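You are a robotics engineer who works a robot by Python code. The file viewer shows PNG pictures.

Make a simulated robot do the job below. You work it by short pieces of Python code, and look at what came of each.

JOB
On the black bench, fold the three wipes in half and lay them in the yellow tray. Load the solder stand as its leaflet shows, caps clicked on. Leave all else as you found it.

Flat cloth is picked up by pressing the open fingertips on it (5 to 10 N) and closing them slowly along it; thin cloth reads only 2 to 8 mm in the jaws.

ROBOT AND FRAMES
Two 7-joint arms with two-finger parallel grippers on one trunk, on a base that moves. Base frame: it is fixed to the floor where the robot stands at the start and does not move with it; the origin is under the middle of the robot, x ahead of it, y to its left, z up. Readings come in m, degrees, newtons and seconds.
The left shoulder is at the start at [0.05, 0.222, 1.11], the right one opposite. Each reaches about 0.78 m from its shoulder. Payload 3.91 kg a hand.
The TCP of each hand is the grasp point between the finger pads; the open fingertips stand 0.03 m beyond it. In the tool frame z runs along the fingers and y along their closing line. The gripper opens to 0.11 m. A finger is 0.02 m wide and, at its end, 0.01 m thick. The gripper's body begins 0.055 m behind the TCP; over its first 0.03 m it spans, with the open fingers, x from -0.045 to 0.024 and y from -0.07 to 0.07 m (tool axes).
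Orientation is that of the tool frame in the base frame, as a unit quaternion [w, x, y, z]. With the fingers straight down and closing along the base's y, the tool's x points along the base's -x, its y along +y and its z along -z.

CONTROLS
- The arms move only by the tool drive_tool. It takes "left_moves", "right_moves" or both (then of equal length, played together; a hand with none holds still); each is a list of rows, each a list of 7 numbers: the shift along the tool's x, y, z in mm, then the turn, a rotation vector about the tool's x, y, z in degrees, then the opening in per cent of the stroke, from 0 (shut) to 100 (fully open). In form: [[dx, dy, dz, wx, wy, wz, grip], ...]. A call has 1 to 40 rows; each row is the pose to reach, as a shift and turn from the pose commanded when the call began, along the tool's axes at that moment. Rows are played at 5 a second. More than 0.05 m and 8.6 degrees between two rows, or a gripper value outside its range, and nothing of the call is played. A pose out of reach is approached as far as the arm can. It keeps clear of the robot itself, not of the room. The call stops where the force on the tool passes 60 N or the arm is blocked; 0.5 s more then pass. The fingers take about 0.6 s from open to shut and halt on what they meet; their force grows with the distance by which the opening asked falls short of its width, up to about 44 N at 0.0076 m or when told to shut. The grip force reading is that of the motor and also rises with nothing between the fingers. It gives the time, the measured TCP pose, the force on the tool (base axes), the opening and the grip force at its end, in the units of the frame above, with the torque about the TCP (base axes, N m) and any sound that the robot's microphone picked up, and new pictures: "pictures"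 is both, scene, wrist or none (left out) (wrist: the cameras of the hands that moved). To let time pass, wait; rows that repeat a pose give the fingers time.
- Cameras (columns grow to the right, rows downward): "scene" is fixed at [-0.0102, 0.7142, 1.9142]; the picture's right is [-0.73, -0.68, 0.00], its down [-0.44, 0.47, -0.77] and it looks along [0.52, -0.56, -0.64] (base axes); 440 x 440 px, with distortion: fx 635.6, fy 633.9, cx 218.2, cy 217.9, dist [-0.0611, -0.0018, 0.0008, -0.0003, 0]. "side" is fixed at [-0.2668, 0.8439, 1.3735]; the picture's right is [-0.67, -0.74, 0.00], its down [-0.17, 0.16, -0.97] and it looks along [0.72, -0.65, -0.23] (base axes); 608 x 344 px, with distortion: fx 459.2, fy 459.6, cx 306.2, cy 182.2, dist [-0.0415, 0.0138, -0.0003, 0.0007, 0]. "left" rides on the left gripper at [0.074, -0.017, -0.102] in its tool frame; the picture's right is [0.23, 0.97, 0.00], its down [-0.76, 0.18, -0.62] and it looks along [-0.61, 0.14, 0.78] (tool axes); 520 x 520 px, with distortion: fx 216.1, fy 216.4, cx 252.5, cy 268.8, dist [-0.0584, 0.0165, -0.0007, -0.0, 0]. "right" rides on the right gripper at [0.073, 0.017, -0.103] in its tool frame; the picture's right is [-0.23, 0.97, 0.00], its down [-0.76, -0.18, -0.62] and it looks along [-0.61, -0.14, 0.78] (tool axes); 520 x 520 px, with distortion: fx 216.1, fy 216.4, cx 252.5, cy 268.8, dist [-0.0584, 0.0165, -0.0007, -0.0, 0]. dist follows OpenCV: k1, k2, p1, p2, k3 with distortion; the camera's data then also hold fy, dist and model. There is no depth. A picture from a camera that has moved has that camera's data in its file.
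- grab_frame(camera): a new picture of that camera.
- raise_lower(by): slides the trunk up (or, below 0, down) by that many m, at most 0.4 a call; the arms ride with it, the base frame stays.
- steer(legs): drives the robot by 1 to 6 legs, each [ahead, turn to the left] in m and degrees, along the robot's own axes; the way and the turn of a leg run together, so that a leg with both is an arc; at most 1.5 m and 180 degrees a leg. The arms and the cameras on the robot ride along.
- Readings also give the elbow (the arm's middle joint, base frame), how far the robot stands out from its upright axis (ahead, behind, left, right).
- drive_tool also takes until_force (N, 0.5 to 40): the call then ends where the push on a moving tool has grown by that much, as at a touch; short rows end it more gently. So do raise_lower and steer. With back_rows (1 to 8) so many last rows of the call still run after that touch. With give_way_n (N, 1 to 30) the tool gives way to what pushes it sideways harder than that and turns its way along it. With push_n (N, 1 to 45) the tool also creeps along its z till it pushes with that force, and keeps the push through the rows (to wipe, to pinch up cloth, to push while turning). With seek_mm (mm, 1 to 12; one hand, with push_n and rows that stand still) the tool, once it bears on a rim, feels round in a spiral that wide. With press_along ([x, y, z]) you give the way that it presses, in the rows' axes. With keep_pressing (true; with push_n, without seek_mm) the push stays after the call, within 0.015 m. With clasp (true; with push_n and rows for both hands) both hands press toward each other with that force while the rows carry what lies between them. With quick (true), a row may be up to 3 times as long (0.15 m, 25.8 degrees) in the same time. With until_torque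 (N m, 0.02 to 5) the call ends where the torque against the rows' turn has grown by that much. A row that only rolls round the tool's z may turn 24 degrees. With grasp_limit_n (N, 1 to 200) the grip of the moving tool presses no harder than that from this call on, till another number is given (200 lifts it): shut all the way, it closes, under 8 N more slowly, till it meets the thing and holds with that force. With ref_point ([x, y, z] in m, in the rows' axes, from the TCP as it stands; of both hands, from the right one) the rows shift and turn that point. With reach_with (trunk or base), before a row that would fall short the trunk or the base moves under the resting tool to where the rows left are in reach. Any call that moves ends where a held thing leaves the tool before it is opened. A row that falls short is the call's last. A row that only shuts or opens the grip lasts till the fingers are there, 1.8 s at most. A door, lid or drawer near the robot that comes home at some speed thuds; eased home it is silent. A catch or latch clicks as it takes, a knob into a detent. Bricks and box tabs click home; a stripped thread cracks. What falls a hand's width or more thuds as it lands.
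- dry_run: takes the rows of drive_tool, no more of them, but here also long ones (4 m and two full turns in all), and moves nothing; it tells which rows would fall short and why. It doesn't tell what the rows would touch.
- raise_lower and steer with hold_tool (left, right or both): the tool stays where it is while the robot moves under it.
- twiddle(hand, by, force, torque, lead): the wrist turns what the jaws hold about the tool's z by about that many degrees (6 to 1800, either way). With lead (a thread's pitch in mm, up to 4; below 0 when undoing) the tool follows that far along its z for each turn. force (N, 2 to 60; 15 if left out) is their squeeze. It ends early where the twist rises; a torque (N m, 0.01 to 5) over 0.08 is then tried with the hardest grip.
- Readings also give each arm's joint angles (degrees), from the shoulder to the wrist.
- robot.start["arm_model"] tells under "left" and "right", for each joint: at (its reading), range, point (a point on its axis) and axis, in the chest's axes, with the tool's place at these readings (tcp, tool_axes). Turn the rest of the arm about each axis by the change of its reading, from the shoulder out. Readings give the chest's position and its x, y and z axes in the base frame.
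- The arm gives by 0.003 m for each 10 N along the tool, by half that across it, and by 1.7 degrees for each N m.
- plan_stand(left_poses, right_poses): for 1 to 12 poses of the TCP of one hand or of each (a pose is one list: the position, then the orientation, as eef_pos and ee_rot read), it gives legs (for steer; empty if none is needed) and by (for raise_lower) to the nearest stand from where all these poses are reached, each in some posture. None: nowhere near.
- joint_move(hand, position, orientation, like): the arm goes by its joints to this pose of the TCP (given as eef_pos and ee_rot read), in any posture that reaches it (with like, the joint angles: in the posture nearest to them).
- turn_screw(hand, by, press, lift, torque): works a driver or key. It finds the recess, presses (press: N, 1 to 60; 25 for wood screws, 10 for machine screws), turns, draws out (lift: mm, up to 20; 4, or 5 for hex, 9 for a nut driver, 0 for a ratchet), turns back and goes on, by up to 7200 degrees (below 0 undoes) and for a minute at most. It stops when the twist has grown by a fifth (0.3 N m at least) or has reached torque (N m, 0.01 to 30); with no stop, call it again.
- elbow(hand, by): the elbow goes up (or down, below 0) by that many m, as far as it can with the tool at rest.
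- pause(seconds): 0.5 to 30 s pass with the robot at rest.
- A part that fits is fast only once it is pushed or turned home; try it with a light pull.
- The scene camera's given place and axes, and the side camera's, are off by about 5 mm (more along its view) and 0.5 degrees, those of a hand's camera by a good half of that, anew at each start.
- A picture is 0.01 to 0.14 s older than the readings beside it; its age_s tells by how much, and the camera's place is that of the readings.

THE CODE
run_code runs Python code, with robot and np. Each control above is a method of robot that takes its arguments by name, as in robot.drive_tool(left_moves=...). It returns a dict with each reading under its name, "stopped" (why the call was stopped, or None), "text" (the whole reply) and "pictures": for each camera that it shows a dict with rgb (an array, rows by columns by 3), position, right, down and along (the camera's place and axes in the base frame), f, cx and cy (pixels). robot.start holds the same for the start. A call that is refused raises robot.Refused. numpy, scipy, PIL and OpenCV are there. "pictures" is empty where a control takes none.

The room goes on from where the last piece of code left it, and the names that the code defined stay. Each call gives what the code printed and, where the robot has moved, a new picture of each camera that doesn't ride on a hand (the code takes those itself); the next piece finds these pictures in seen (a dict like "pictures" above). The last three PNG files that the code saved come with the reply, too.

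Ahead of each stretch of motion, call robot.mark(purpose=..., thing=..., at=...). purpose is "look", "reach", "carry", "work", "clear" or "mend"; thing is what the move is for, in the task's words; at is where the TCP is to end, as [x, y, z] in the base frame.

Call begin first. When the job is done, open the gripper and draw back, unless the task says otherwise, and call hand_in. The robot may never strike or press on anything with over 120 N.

Request:
begin()

```text
The code runs in /workdir/runs/start0.
time: 0.0
left_eef_pos: [0.3942, 0.0862, 1.0733]
left_ee_rot: [0.001, 0.001, 1.0, 0.001]
left_wrist_force: [0.0, 0.0, 0.0]
left_wrist_torque: [0.0, 0.0, 0.0]
left_opening: 0.1102
left_grip_force: 0.2
left_joint angles: [111.6, 29.9, -87.1, 101.8, -68.7, 99.3, -105.9]
left_elbow: [0.299, 0.353, 1.21]
right_eef_pos: [0.289, -0.1809, 1.0179]
right_ee_rot: [-0.001, 0.0, 1.0, 0.001]
right_wrist_force: [0.0, 0.0, 0.0]
right_wrist_torque: [0.0, 0.0, 0.0]
right_opening: 0.1102
right_grip_force: 0.0
right_joint angles: [-27.2, 134.5, 45.2, 134.8, -55.3, 69.5, -114.1]
right_elbow: [0.163, -0.424, 1.298]
trunk travel left (down, up): [-0.352, 0.131]
robot x, y, heading: [-0.0021, -0.002, 0.1]
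stands out: [0.44, 0.29, 0.41, 0.5]
chest position: [0.0, 0.0, 1.1099]
chest axes: [[1.0, 0.0, 0.0], [0.0, 1.0, 0.0], [0.0, 0.0, 1.0]]
at 0 s; pictures: scene, side
```

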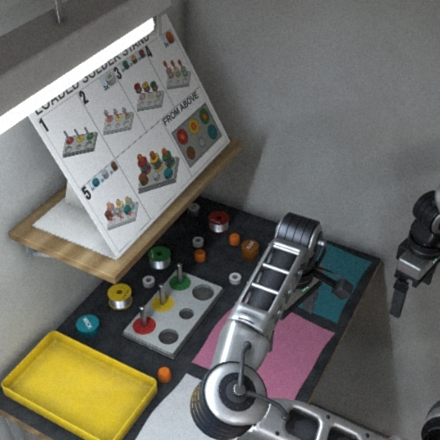

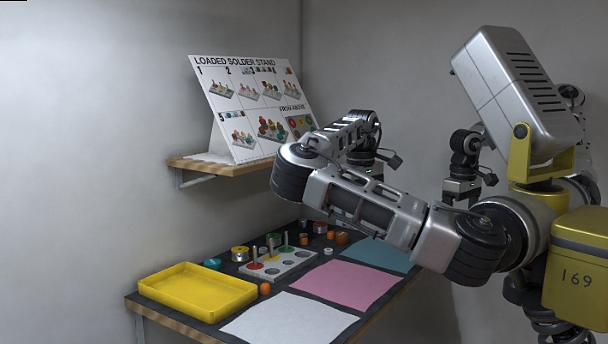

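```python
from PIL import Image
import cv2, json
print(robot.start.keys())
print(robot.start['arm_model'])
P={}
for c in ['scene','side','left','right']:
    r=robot.grab_frame(camera=c)
    p=r['pictures'][c]; P[c]=p
    print(c,{k:v for k,v in p.items() if k!='rgb'})
def save(a,name,s=1,box=None):
    im=Image.fromarray(a)
    if box: im=im.crop(box)
    if s!=1: im=im.resize((int(im.width*s),int(im.height*s)),Image.LANCZOS)
    im.save(name)
save(P['scene']['rgb'],'scene.png',2.5)
save(P['left']['rgb'],'left.png',2)
save(P['right']['rgb'],'right.png',2)
```

```text
dict_keys(['stopped', 'text', 'time', 'left_eef_pos', 'left_ee_rot', 'left_wrist_force', 'left_wrist_torque', 'left_opening', 'left_grip_force', 'left_joint angles', 'left_elbow', 'right_eef_pos', 'right_ee_rot', 'right_wrist_force', 'right_wrist_torque', 'right_opening', 'right_grip_force', 'right_joint angles', 'right_elbow', 'trunk travel left (down, up)', 'robot x, y, heading', 'stands out', 'chest position', 'chest axes', 'pictures', 'arm_model'])
{'left': {'at': [111.65, 29.89, -87.05, 101.8, -68.68, 99.3, -105.93], 'range': [[-66.0, 170.0], [-23.0, 147.0], [-147.0, 147.0], [2.0, 144.0], [-164.0, 164.0], [-115.0, 115.0], [-172.0, 172.0]], 'point': [[0.05, 0.1578, 0.0], [0.05, 0.2222, 0.0], [0.1219, 0.2667, 0.0286], [0.2987, 0.3532, 0.0998], [0.3411, 0.272, 0.1219], [0.3939, 0.086, 0.1534], [0.394, 0.0861, 0.0984]], 'axis': [[0.0, -1.0, 0.0], [-0.3689, 0.0, 0.9295], [-0.8058, -0.4984, -0.3198], [0.3922, -0.0446, -0.9188], [-0.2695, 0.9494, -0.1611], [0.9619, 0.2733, 0.0017], [-0.0015, -0.001, 1.0]], 'slides': [False, False, False, False, False, False, False], 'tcp': [0.3942, 0.0862, -0.0366], 'tool_axes': [[-1.0, 0.0011, -0.0015], [0.0011, 1.0, 0.001], [0.0015, 0.001, -1.0]]}, 'right': {'at': [-27.24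, 134.55, 45.19, 134.83, -55.28, 69.52, -114.1], 'range': [[-66.0, 170.0], [-23.0, 147.0], [-147.0, 147.0], [2.0, 144.0], [-164.0, 164.0], [-115.0, 115.0], [-172.0, 172.0]], 'point': [[0.05, -0.1578, 0.0], [0.05, -0.2222, 0.0], [0.0787, -0.2859, 0.0557], [0.1627, -0.4244, 0.1881], [0.2146, -0.3486, 0.1665], [0.2894, -0.1811, 0.0981], [0.2893, -0.1811, 0.0431]], 'axis': [[0.0, -1.0, 0.0], [-0.8891, 0.0, 0.4578], [0.3211, -0.7127, 0.6237], [-0.4008, 0.4944, 0.7713], [0.3821, 0.8554, -0.3497], [-0.9127, 0.4087, 0.0023], [-0.0021, 0.0011, -1.0]], 'slides': [False, False, False, False, False, False, False], 'tcp': [0.289, -0.1809, -0.0919], 'tool_axes': [[-1.0, 0.0004, 0.0021], [0.0004, 1.0, 0.0011], [-0.0021, 0.0011, -1.0]]}}
scene {'position': array([-0.0102,  0.7142,  1.9142]), 'right': array([-0.7286, -0.6849,  0.    ]), 'down': array([-0.4403,  0.4685, -0.7659]), 'along': array([ 0.5246, -0.5581, -0.6429]), 'f': 635.6, 'cx': 218.2, 'cy': 217.9, 'fy': 633.9, 'dist': array([-0.0611, -0.0018,  0.0008, -0.0003,  0.    ]), 'model': 'radial', 'age_s': 0.054}
side {'position': array([-0.2668,  0.8439,  1.3735]), 'right': array([-0.6714, -0.7411,  0.    ]), 'down': array([-0.1722,  0.156 , -0.9726]), 'along': array([ 0.7208, -0.653 , -0.2323]), 'f': 459.2, 'cx': 306.2, 'cy': 182.2, 'fy': 459.6, 'dist': array([-0.0415,  0.0138, -0.0003,  0.0007,  0.    ]), 'model': 'radial', 'age_s': 0.038}
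left {'position': array([0.3193, 0.0683, 1.1759]), 'right': array([-2.270e-01,  9.739e-01,  7.000e-04]), 'down': array([0.7607, 0.1768, 0.6245]), 'along': array([ 0.6082,  0.1424, -0.781 ]), 'f': 216.1, 'cx': 252.5, 'cy': 268.8, 'fy': 216.4, 'dist': array([-0.0584,  0.0165, -0.0007, -0.    ,  0.    ]), 'model': 'radial', 'age_s': 0.016}
right {'position': array([ 0.2166, -0.1635,  1.1192]), 'right': array([2.269e-01, 9.740e-01, 7.000e-04]), 'down': array([ 0.7629, -0.1782,  0.6214]), 'along': array([ 0.6053, -0.1404, -0.7835]), 'f': 216.1, 'cx': 252.5, 'cy': 268.8, 'fy': 216.4, 'dist': array([-0.0584,  0.0165, -0.0007, -0.    ,  0.    ]), 'model': 'radial', 'age_s': 0.03}
at 0 s; pictures: scene.png, left.png, right.png
```

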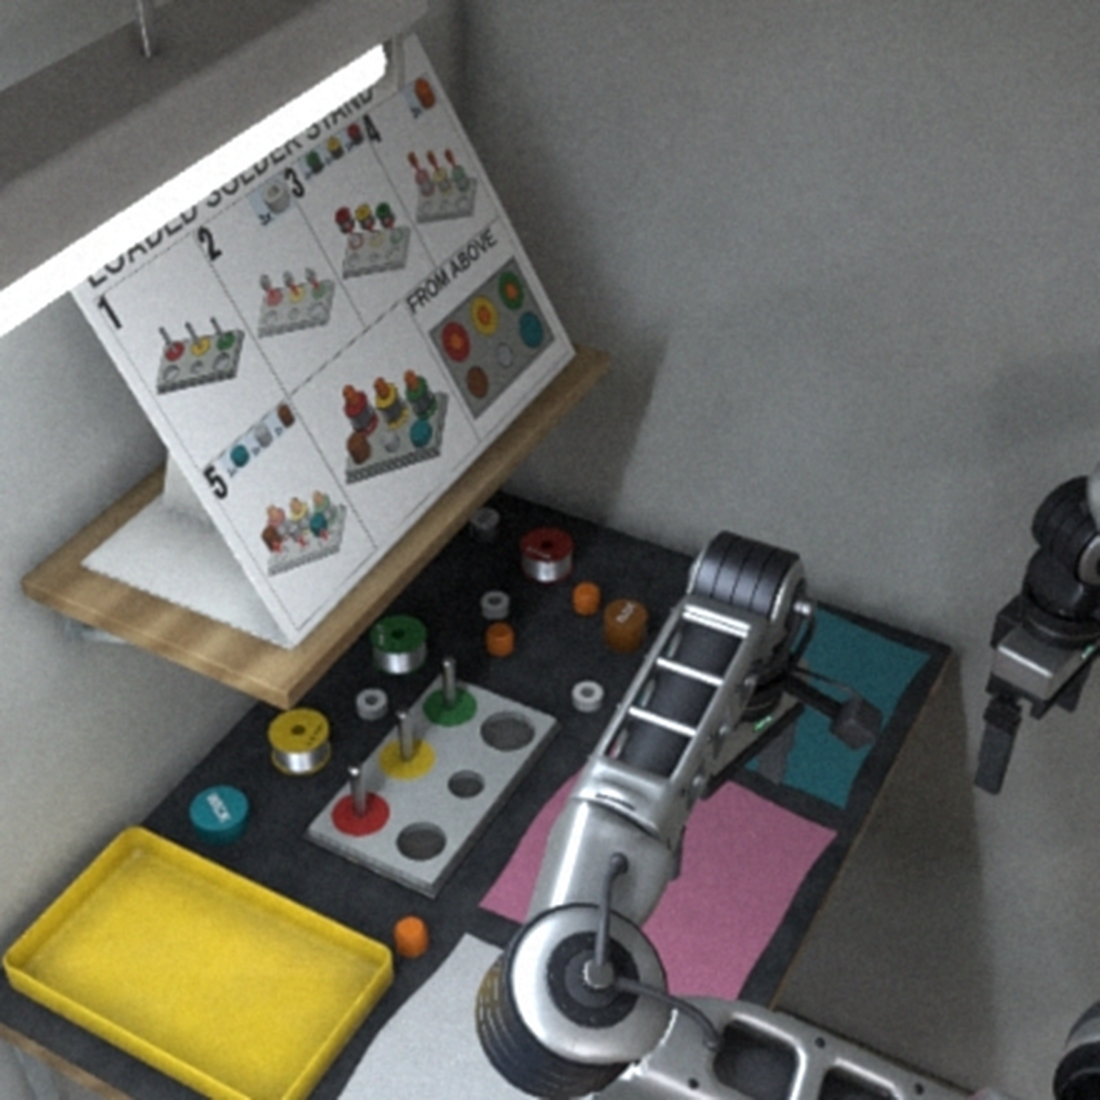

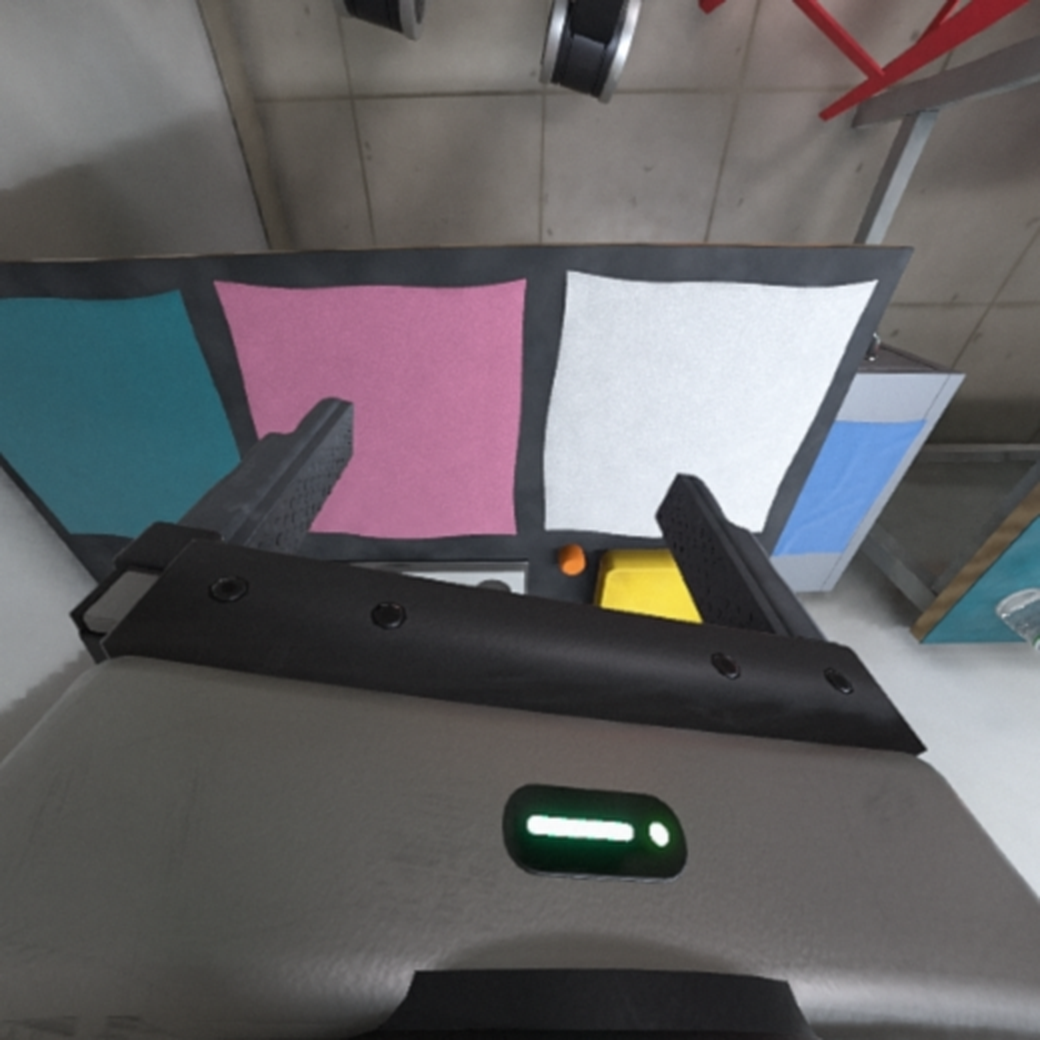

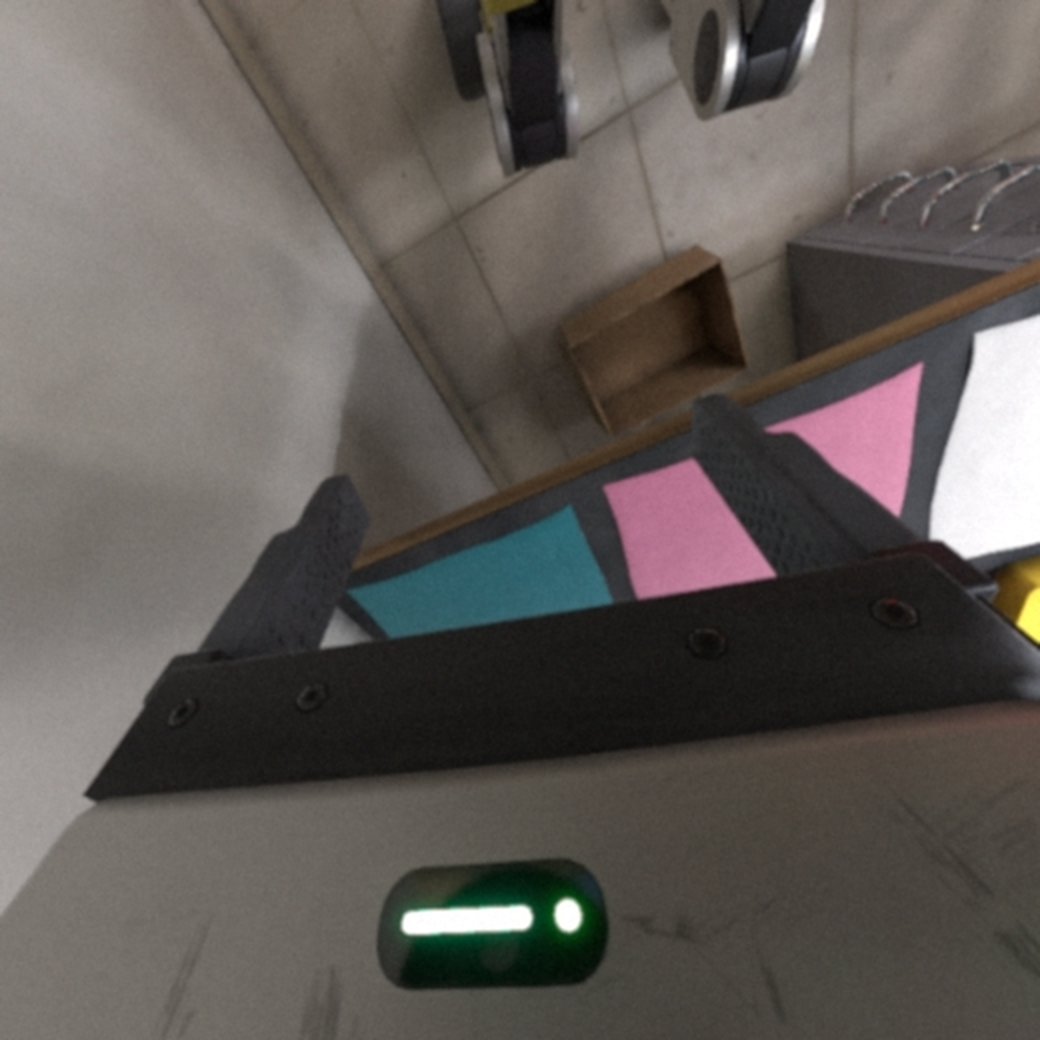

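```python
def avg(c,n=8):
    ps=[robot.grab_frame(camera=c)['pictures'][c] for i in range(n)]
    p=dict(ps[-1]); p['rgb']=np.clip(np.mean([q['rgb'].astype(float) for q in ps],0),0,255).astype(np.uint8)
    return p
S0=avg('scene',10); D0=avg('side',10)
print(np.abs(S0['rgb'].astype(int)-P['scene']['rgb']).mean())
save(S0['rgb'],'a.png',5,(20,5,240,265))
save(D0['rgb'],'b.png',7,(180,45,330,175))
save(D0['rgb'],'c.png',4,(115,205,425,344))
```

```text
1.9993595041322314
at 0 s; pictures: a.png, b.png, c.png
```

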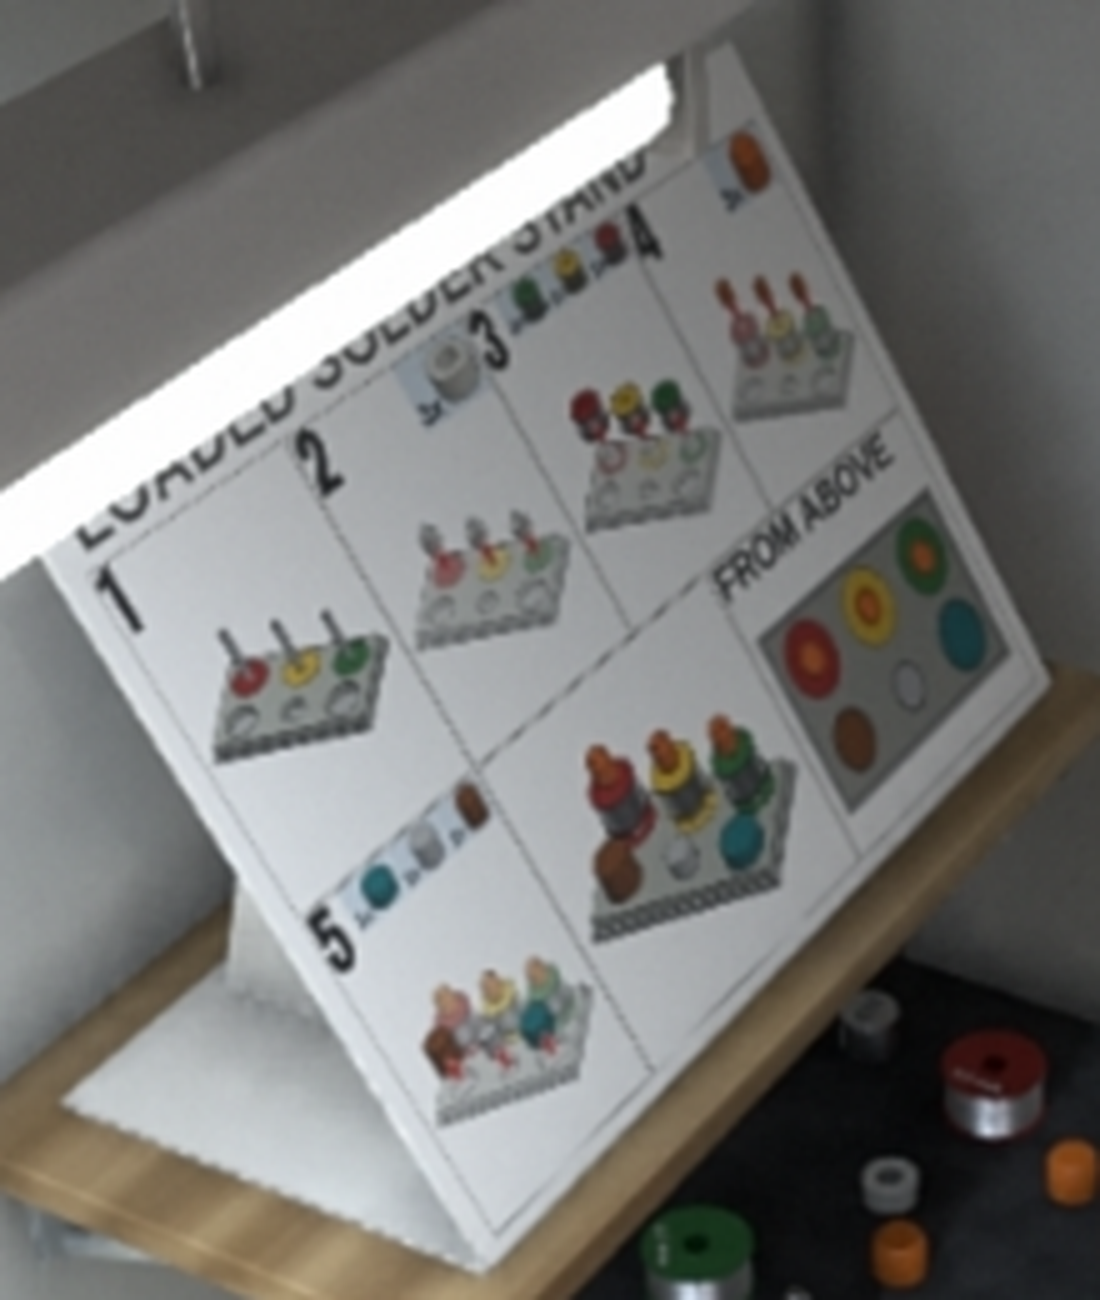

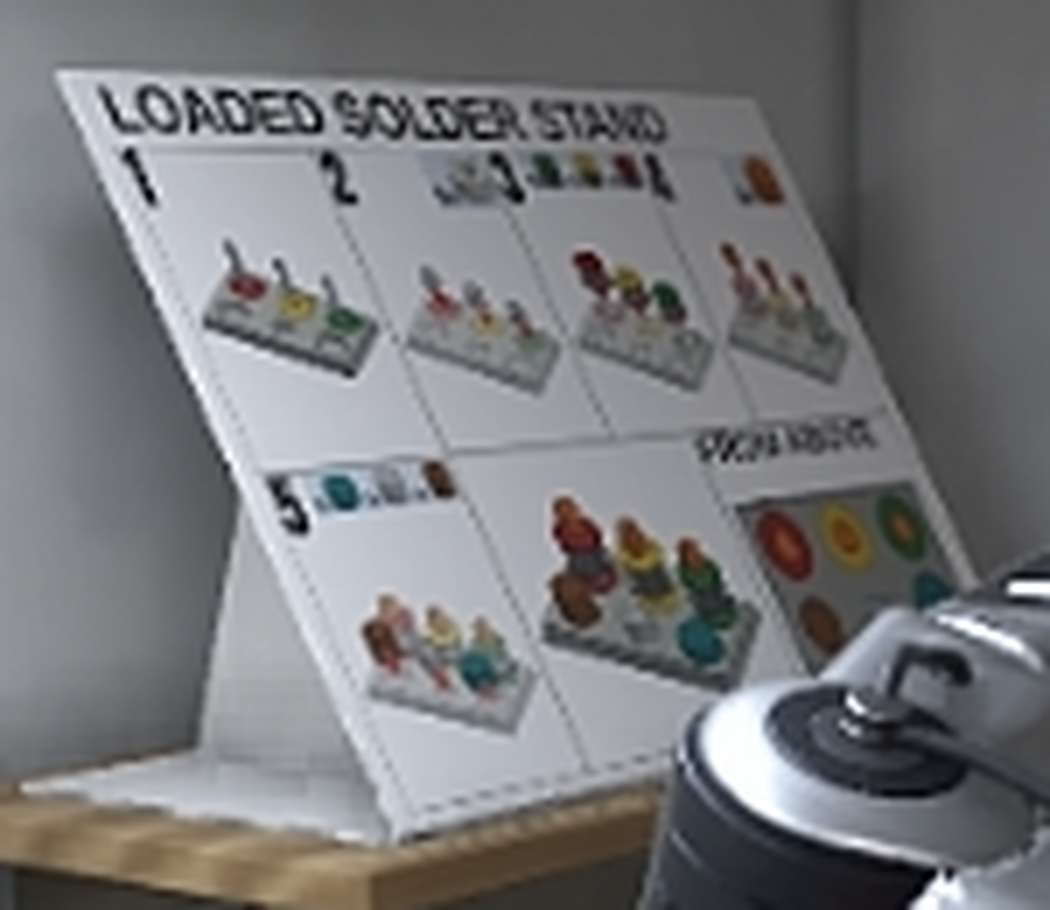

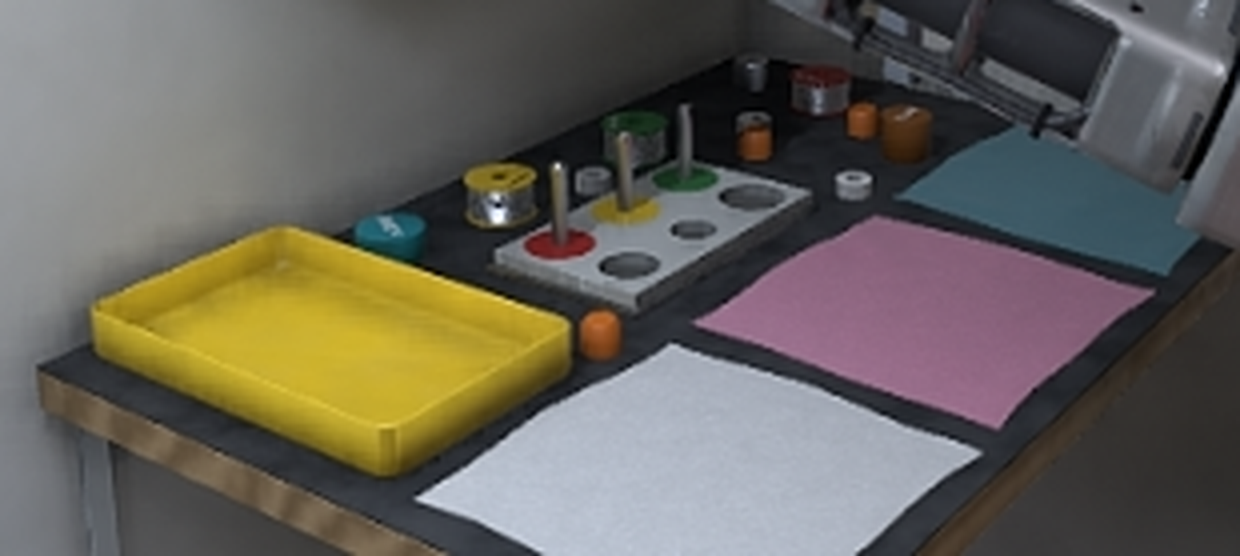

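```python
from scipy.spatial.transform import Rotation as Rot
def Kof(p): return np.array([[p['f'],0,p['cx']],[0,p['fy'],p['cy']],[0,0,1.]])
def Rof(p):
    R=np.array([p['right'],p['down'],p['along']],float); U,_,Vt=np.linalg.svd(R); return U@Vt
def ray(p,u,v):
    n=cv2.undistortPointsIter(np.array([[[u,v]]],float),Kof(p),np.array(p['dist'],float),None,None,(3,100,1e-10))[0,0]
    d=Rof(p).T@np.array([n[0],n[1],1]); return np.array(p['position'],float),d/np.linalg.norm(d)
def onz(p,u,v,z):
    o,d=ray(p,u,v); return o+d*(z-o[2])/d[2]
def proj(p,X):
    X=np.atleast_2d(np.array(X,float)); Y=(X-p['position'])@Rof(p).T
    uv,_=cv2.projectPoints(Y,np.zeros(3),np.zeros(3),Kof(p),np.array(p['dist'],float)); return uv[:,0]
def tri(obs):
    A=np.zeros((3,3));b=np.zeros(3);rs=[]
    for p,u,v in obs:
        o,d=ray(p,u,v);M=np.eye(3)-np.outer(d,d);A+=M;b+=M@o;rs.append((o,M))
    X=np.linalg.solve(A,b); return X,[round(float(np.linalg.norm(M@(X-o)))*1000,1) for o,M in rs]
from PIL import ImageDraw
def zoom(p,box,s,name,grid=10,gain=1,gamma=1,pts=None):
    a=p['rgb'].astype(float)/255
    a=(np.clip(a*gain,0,1)**gamma*255).astype(np.uint8)
    im=Image.fromarray(a).crop(box); im=im.resize((im.width*s,im.height*s),Image.BICUBIC)
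    d=ImageDraw.Draw(im)
    if grid:
        for u in range(-(-box[0]//grid)*grid,box[2],grid):
            x=(u-box[0]+.5)*s; d.line([x,0,x,8],fill=(255,255,0)); d.text((x+2,8),str(u),fill=(255,255,0))
            for v in range(-(-box[1]//grid)*grid,box[3],grid):
                y=(v-box[1]+.5)*s; d.ellipse([x-1,y-1,x+1,y+1],fill=(0,255,255))
        for v in range(-(-box[1]//grid)*grid,box[3],grid):
            y=(v-box[1]+.5)*s; d.line([0,y,8,y],fill=(255,255,0)); d.text((10,y-5),str(v),fill=(255,255,0))
    if pts is not None:
        for u,v in pts:
            x=(u-box[0]+.5)*s;y=(v-box[1]+.5)*s; d.ellipse([x-1.5,y-1.5,x+1.5,y+1.5],fill=(255,0,255))
    im.save(name)
L0=avg('left',6); R0=avg('right',6)
zoom(S0,(165,190,275,300),10,'a.png',gamma=.7)
zoom(S0,(65,250,235,395),7,'b.png',gamma=.7)
zoom(D0,(195,210,365,305),8,'c.png',gamma=.7)
```

```text
at 0 s; pictures: a.png, b.png, c.png
```

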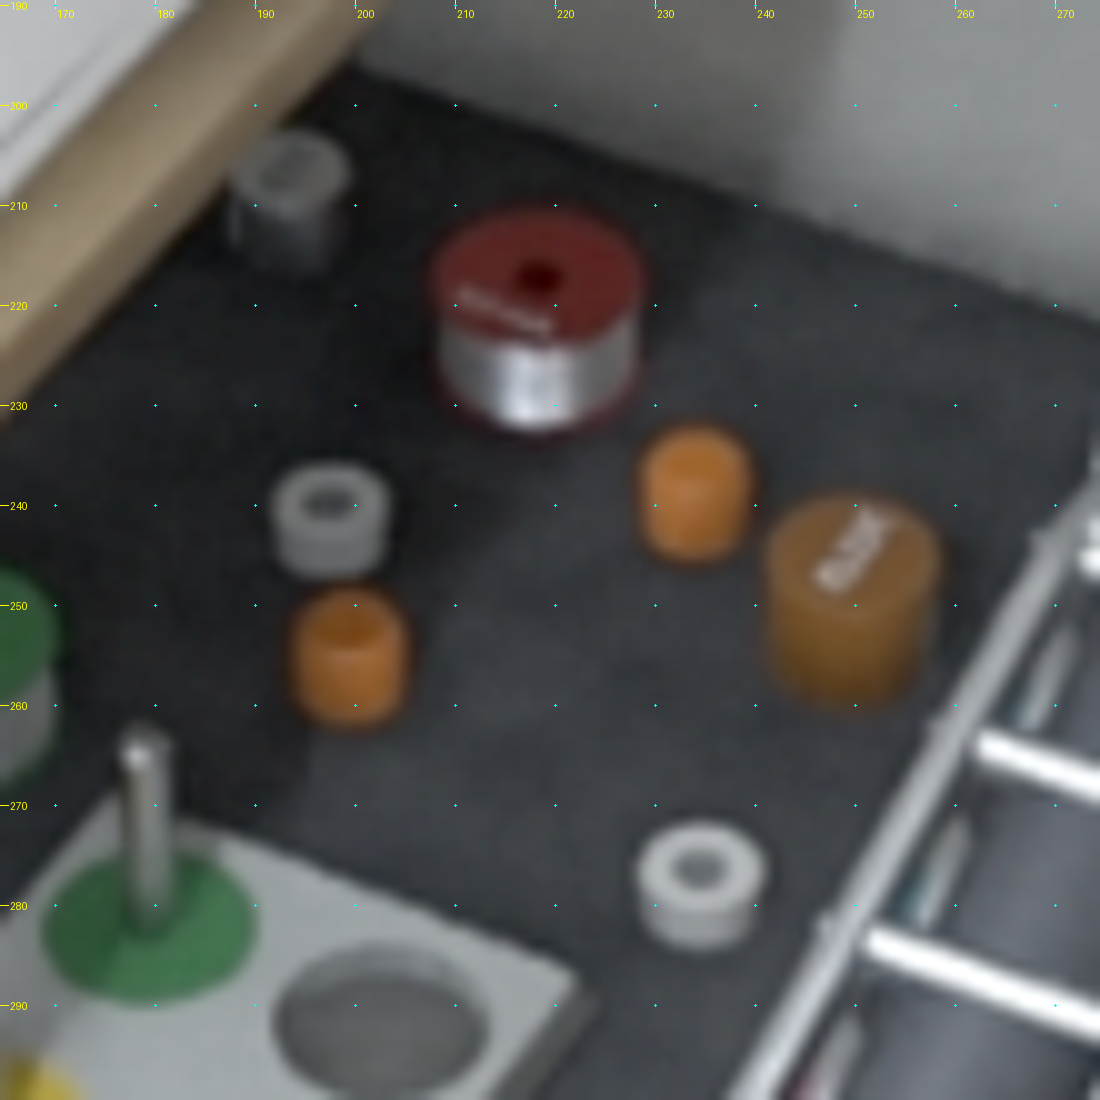

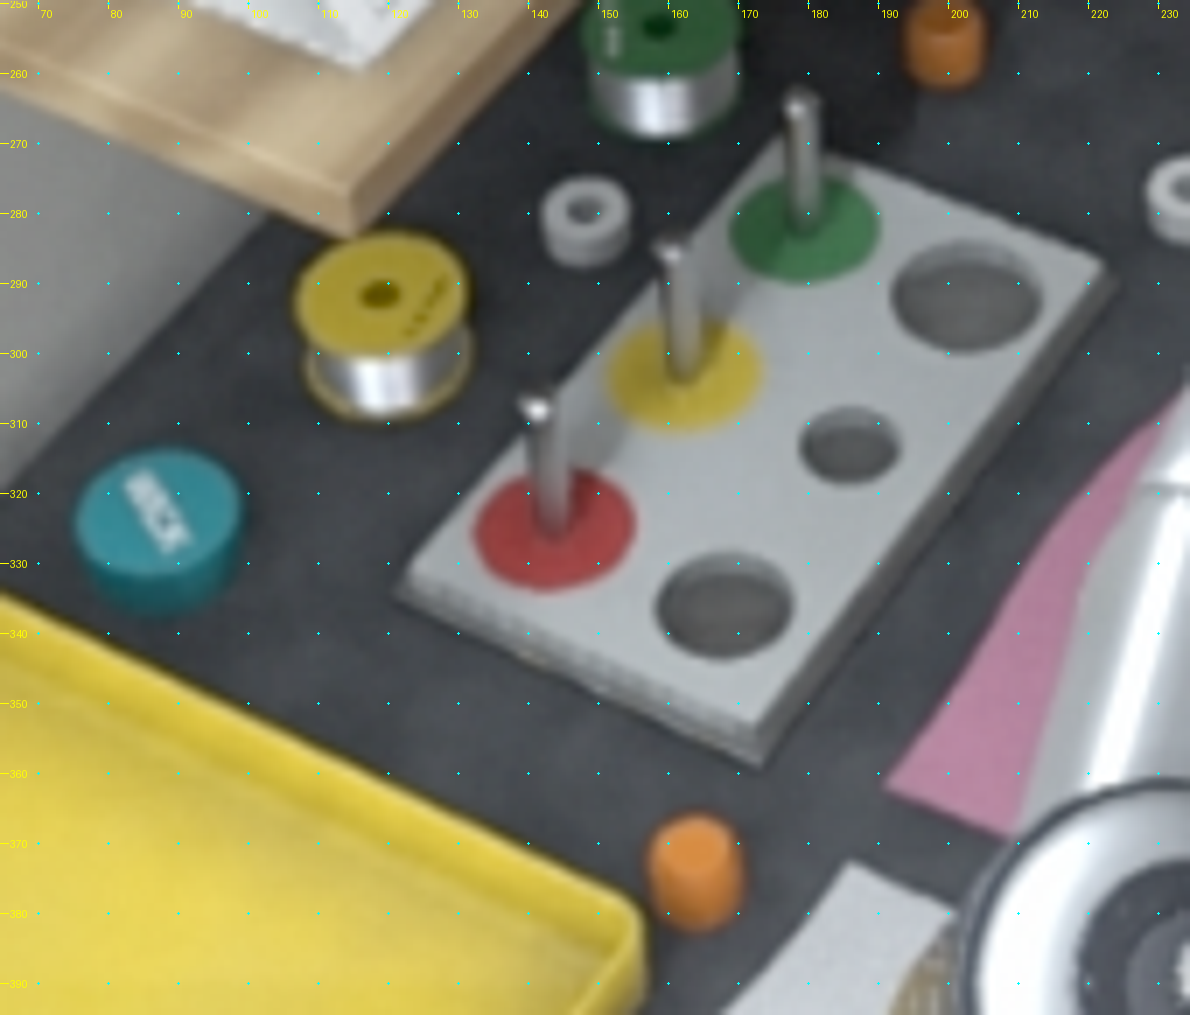

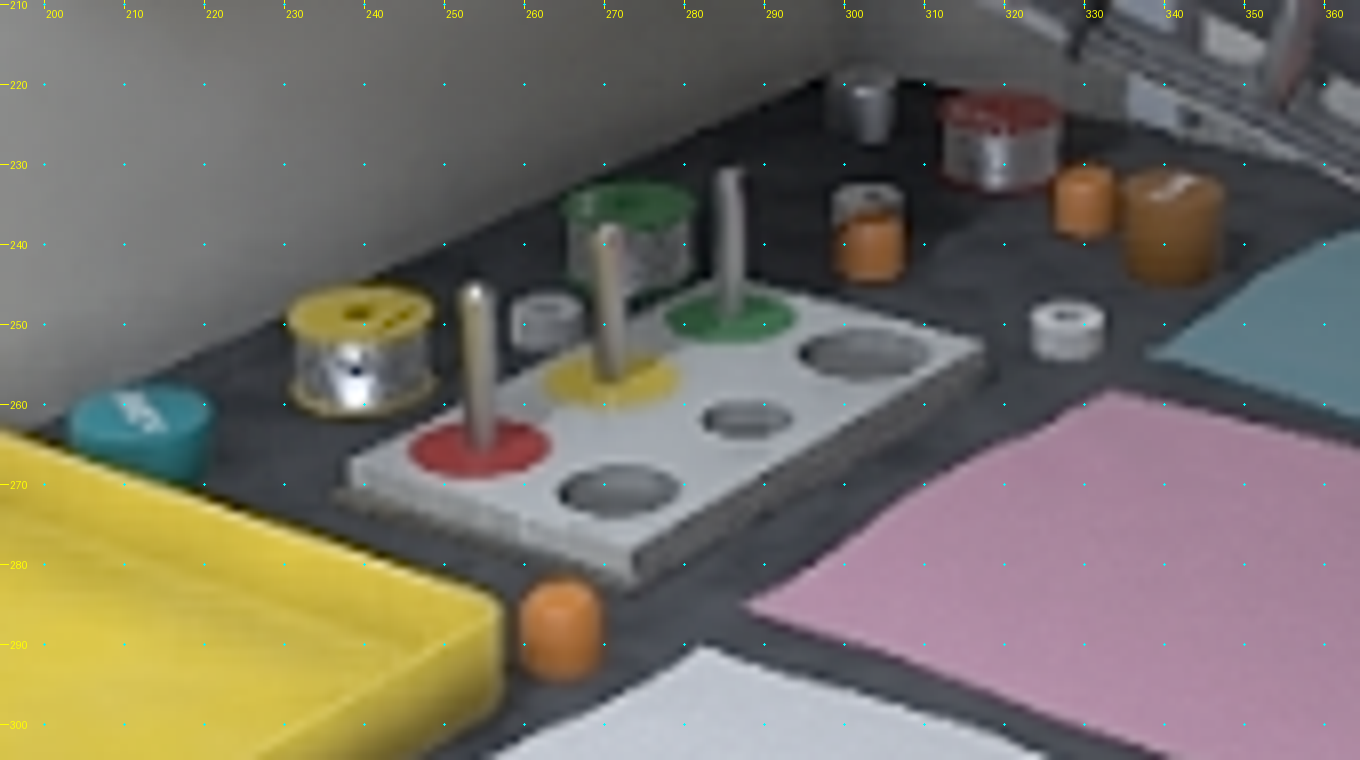

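```python
np.set_printoptions(precision=4,suppress=True,linewidth=150)
pairs={'pinkFL':((190.7,361.7),(287.3,285)),'whiteFR':((185.9,372.4),(282.3,290.1)),
'redspool':((218.3,217.2),(319.8,223.3)),'yelspool':((118.8,291.6),(239.3,248.7)),'grnspool':((158.7,253.2),(273,234.8)),
'flux':((249.8,245),(341.3,232.8)),'wick':((87.2,322.6),(212.2,261.2)),'tip':((193.5,206.5),(302.5,219.3)),
'spA':((234.5,276.5),(327.8,249)),'spB':((197.5,239.9),(303,233.9)),'spC':((148.1,279.6),(262.9,248.2)),
'capA':((164,370.5),(264.6,284.3)),'capB':((199.5,252),(303.3,237.5)),'capC':((234.2,235.6),(330.2,231.7)),
'postR':((141.3,307.5),(254,245.5)),'postY':((160.5,285),(270.6,237.8)),'postG':((178.8,264),(285.6,231)),
'discR':((143.7,325.1),(254.5,265.5)),'discY':((162.4,303.1),(270.8,256.8)),'discG':((179.4,282.2),(285.8,249.1)),
'h1':((168,336),(271.8,270.7)),'h2':((185.9,313.2),(287.9,262)),'h3':((202.6,291.9),(302.4,253.7)),
'standNL':((172.5,352.7),(273.3,277.8)),'standNR':((222.2,287.2),(317.2,252.3)),'standFL':((123,330.8),(238.3,266.8)),
}
T={}
for k,(a,b) in pairs.items():
    T[k],e=tri([(S0,*a),(D0,*b)]); print(k,T[k],e)
zoom(L0,(0,110,520,330),3,'a.png',grid=20)
zoom(D0,(115,130,425,344),4,'b.png',grid=20,gamma=.7)
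zoom(S0,(0,130,440,440),3,'c.png',grid=20,gamma=.7)
```

```text
pinkFL [0.5869 0.1494 0.8349] [9.2, 9.2]
whiteFR [0.5762 0.1746 0.8328] [8.9, 8.9]
redspool [ 0.8478 -0.2153  0.8567] [11.3, 11.3]
yelspool [0.8301 0.1349 0.8601] [10.5, 10.5]
grnspool [ 0.857  -0.0139  0.8606] [11.0, 11.0]
flux [ 0.7122 -0.1828  0.8652] [10.8, 10.8]
wick [0.8131 0.239  0.8551] [10.7, 10.7]
tip [ 0.9279 -0.2048  0.8544] [11.5, 11.5]
spA [ 0.6831 -0.0938  0.8415] [9.7, 9.7]
spB [ 0.8376 -0.1273  0.8414] [10.9, 10.9]
spC [0.8243 0.052  0.8414] [10.9, 10.9]
capA [0.6018 0.2111 0.8516] [8.7, 8.7]
capB [ 0.798  -0.0938  0.8477] [10.5, 10.5]
capC [ 0.7754 -0.1957  0.8493] [10.5, 10.5]
postR [0.7216 0.1577 0.9077] [10.6, 10.6]
postY [0.7411 0.0845 0.9067] [10.6, 10.6]
postG [0.7614 0.0101 0.9045] [9.8, 9.8]
discR [0.7244 0.1555 0.8465] [10.0, 10.0]
discY [0.7413 0.0841 0.8475] [9.9, 9.9]
discG [0.7612 0.011  0.8461] [10.3, 10.3]
h1 [0.6638 0.1406 0.8466] [9.5, 9.5]
h2 [0.6827 0.0677 0.845 ] [9.8, 9.8]
h3 [ 0.7008 -0.004   0.8453] [9.9, 9.9]
standNL [0.6243 0.1657 0.8473] [8.9, 8.9]
standNR [ 0.6785 -0.0451  0.8453] [9.1, 9.1]
standFL [0.7432 0.1977 0.8488] [10.4, 10.4]
at 0 s; pictures: a.png, b.png, c.png
```

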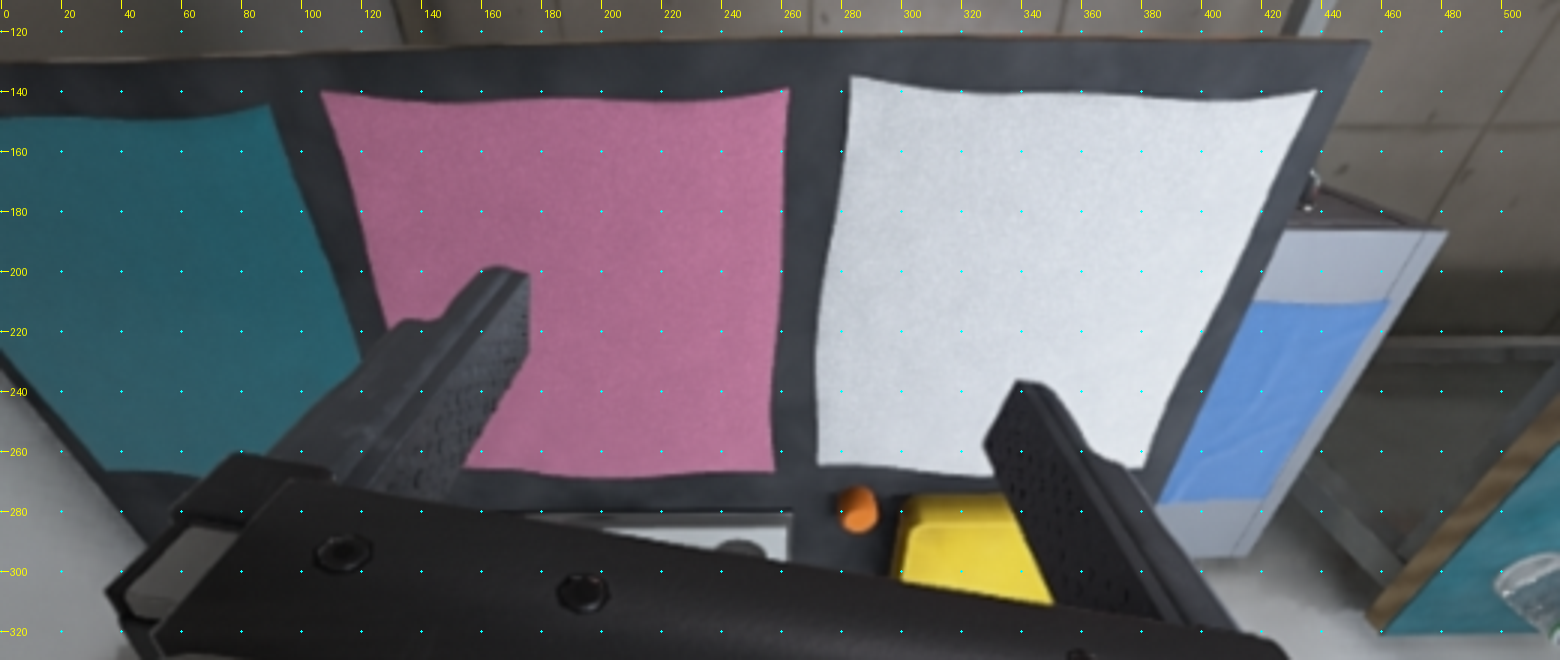

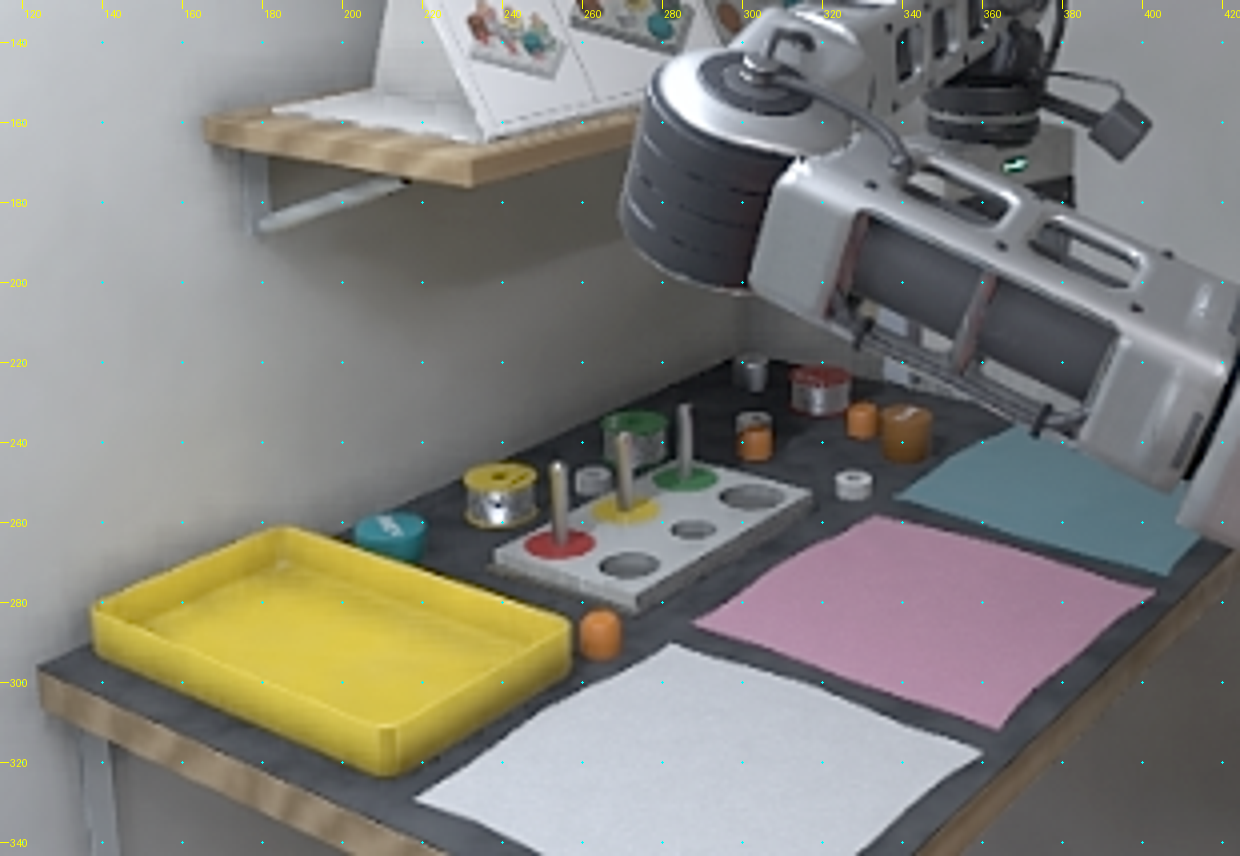

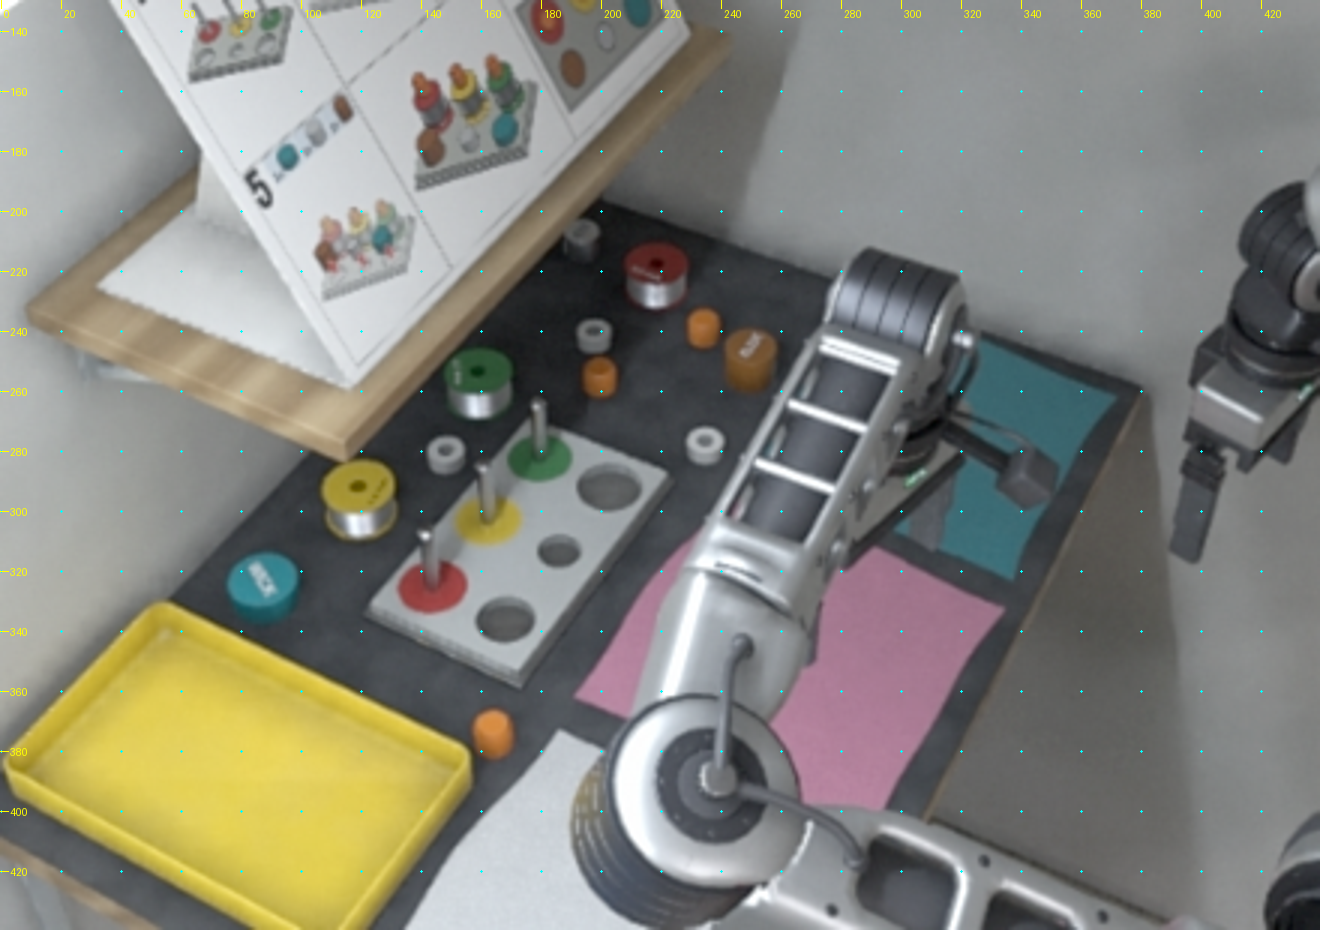

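```python
zoom(R0,(140,110,520,340),4,'a.png',grid=20,gamma=.7)
zoom(S0,(300,170,440,345),7,'b.png',grid=10,gamma=.7)
zoom(D0,(300,90,520,344),5,'c.png',grid=20,gamma=.7)
```

```text
at 0 s; pictures: a.png, b.png, c.png
```

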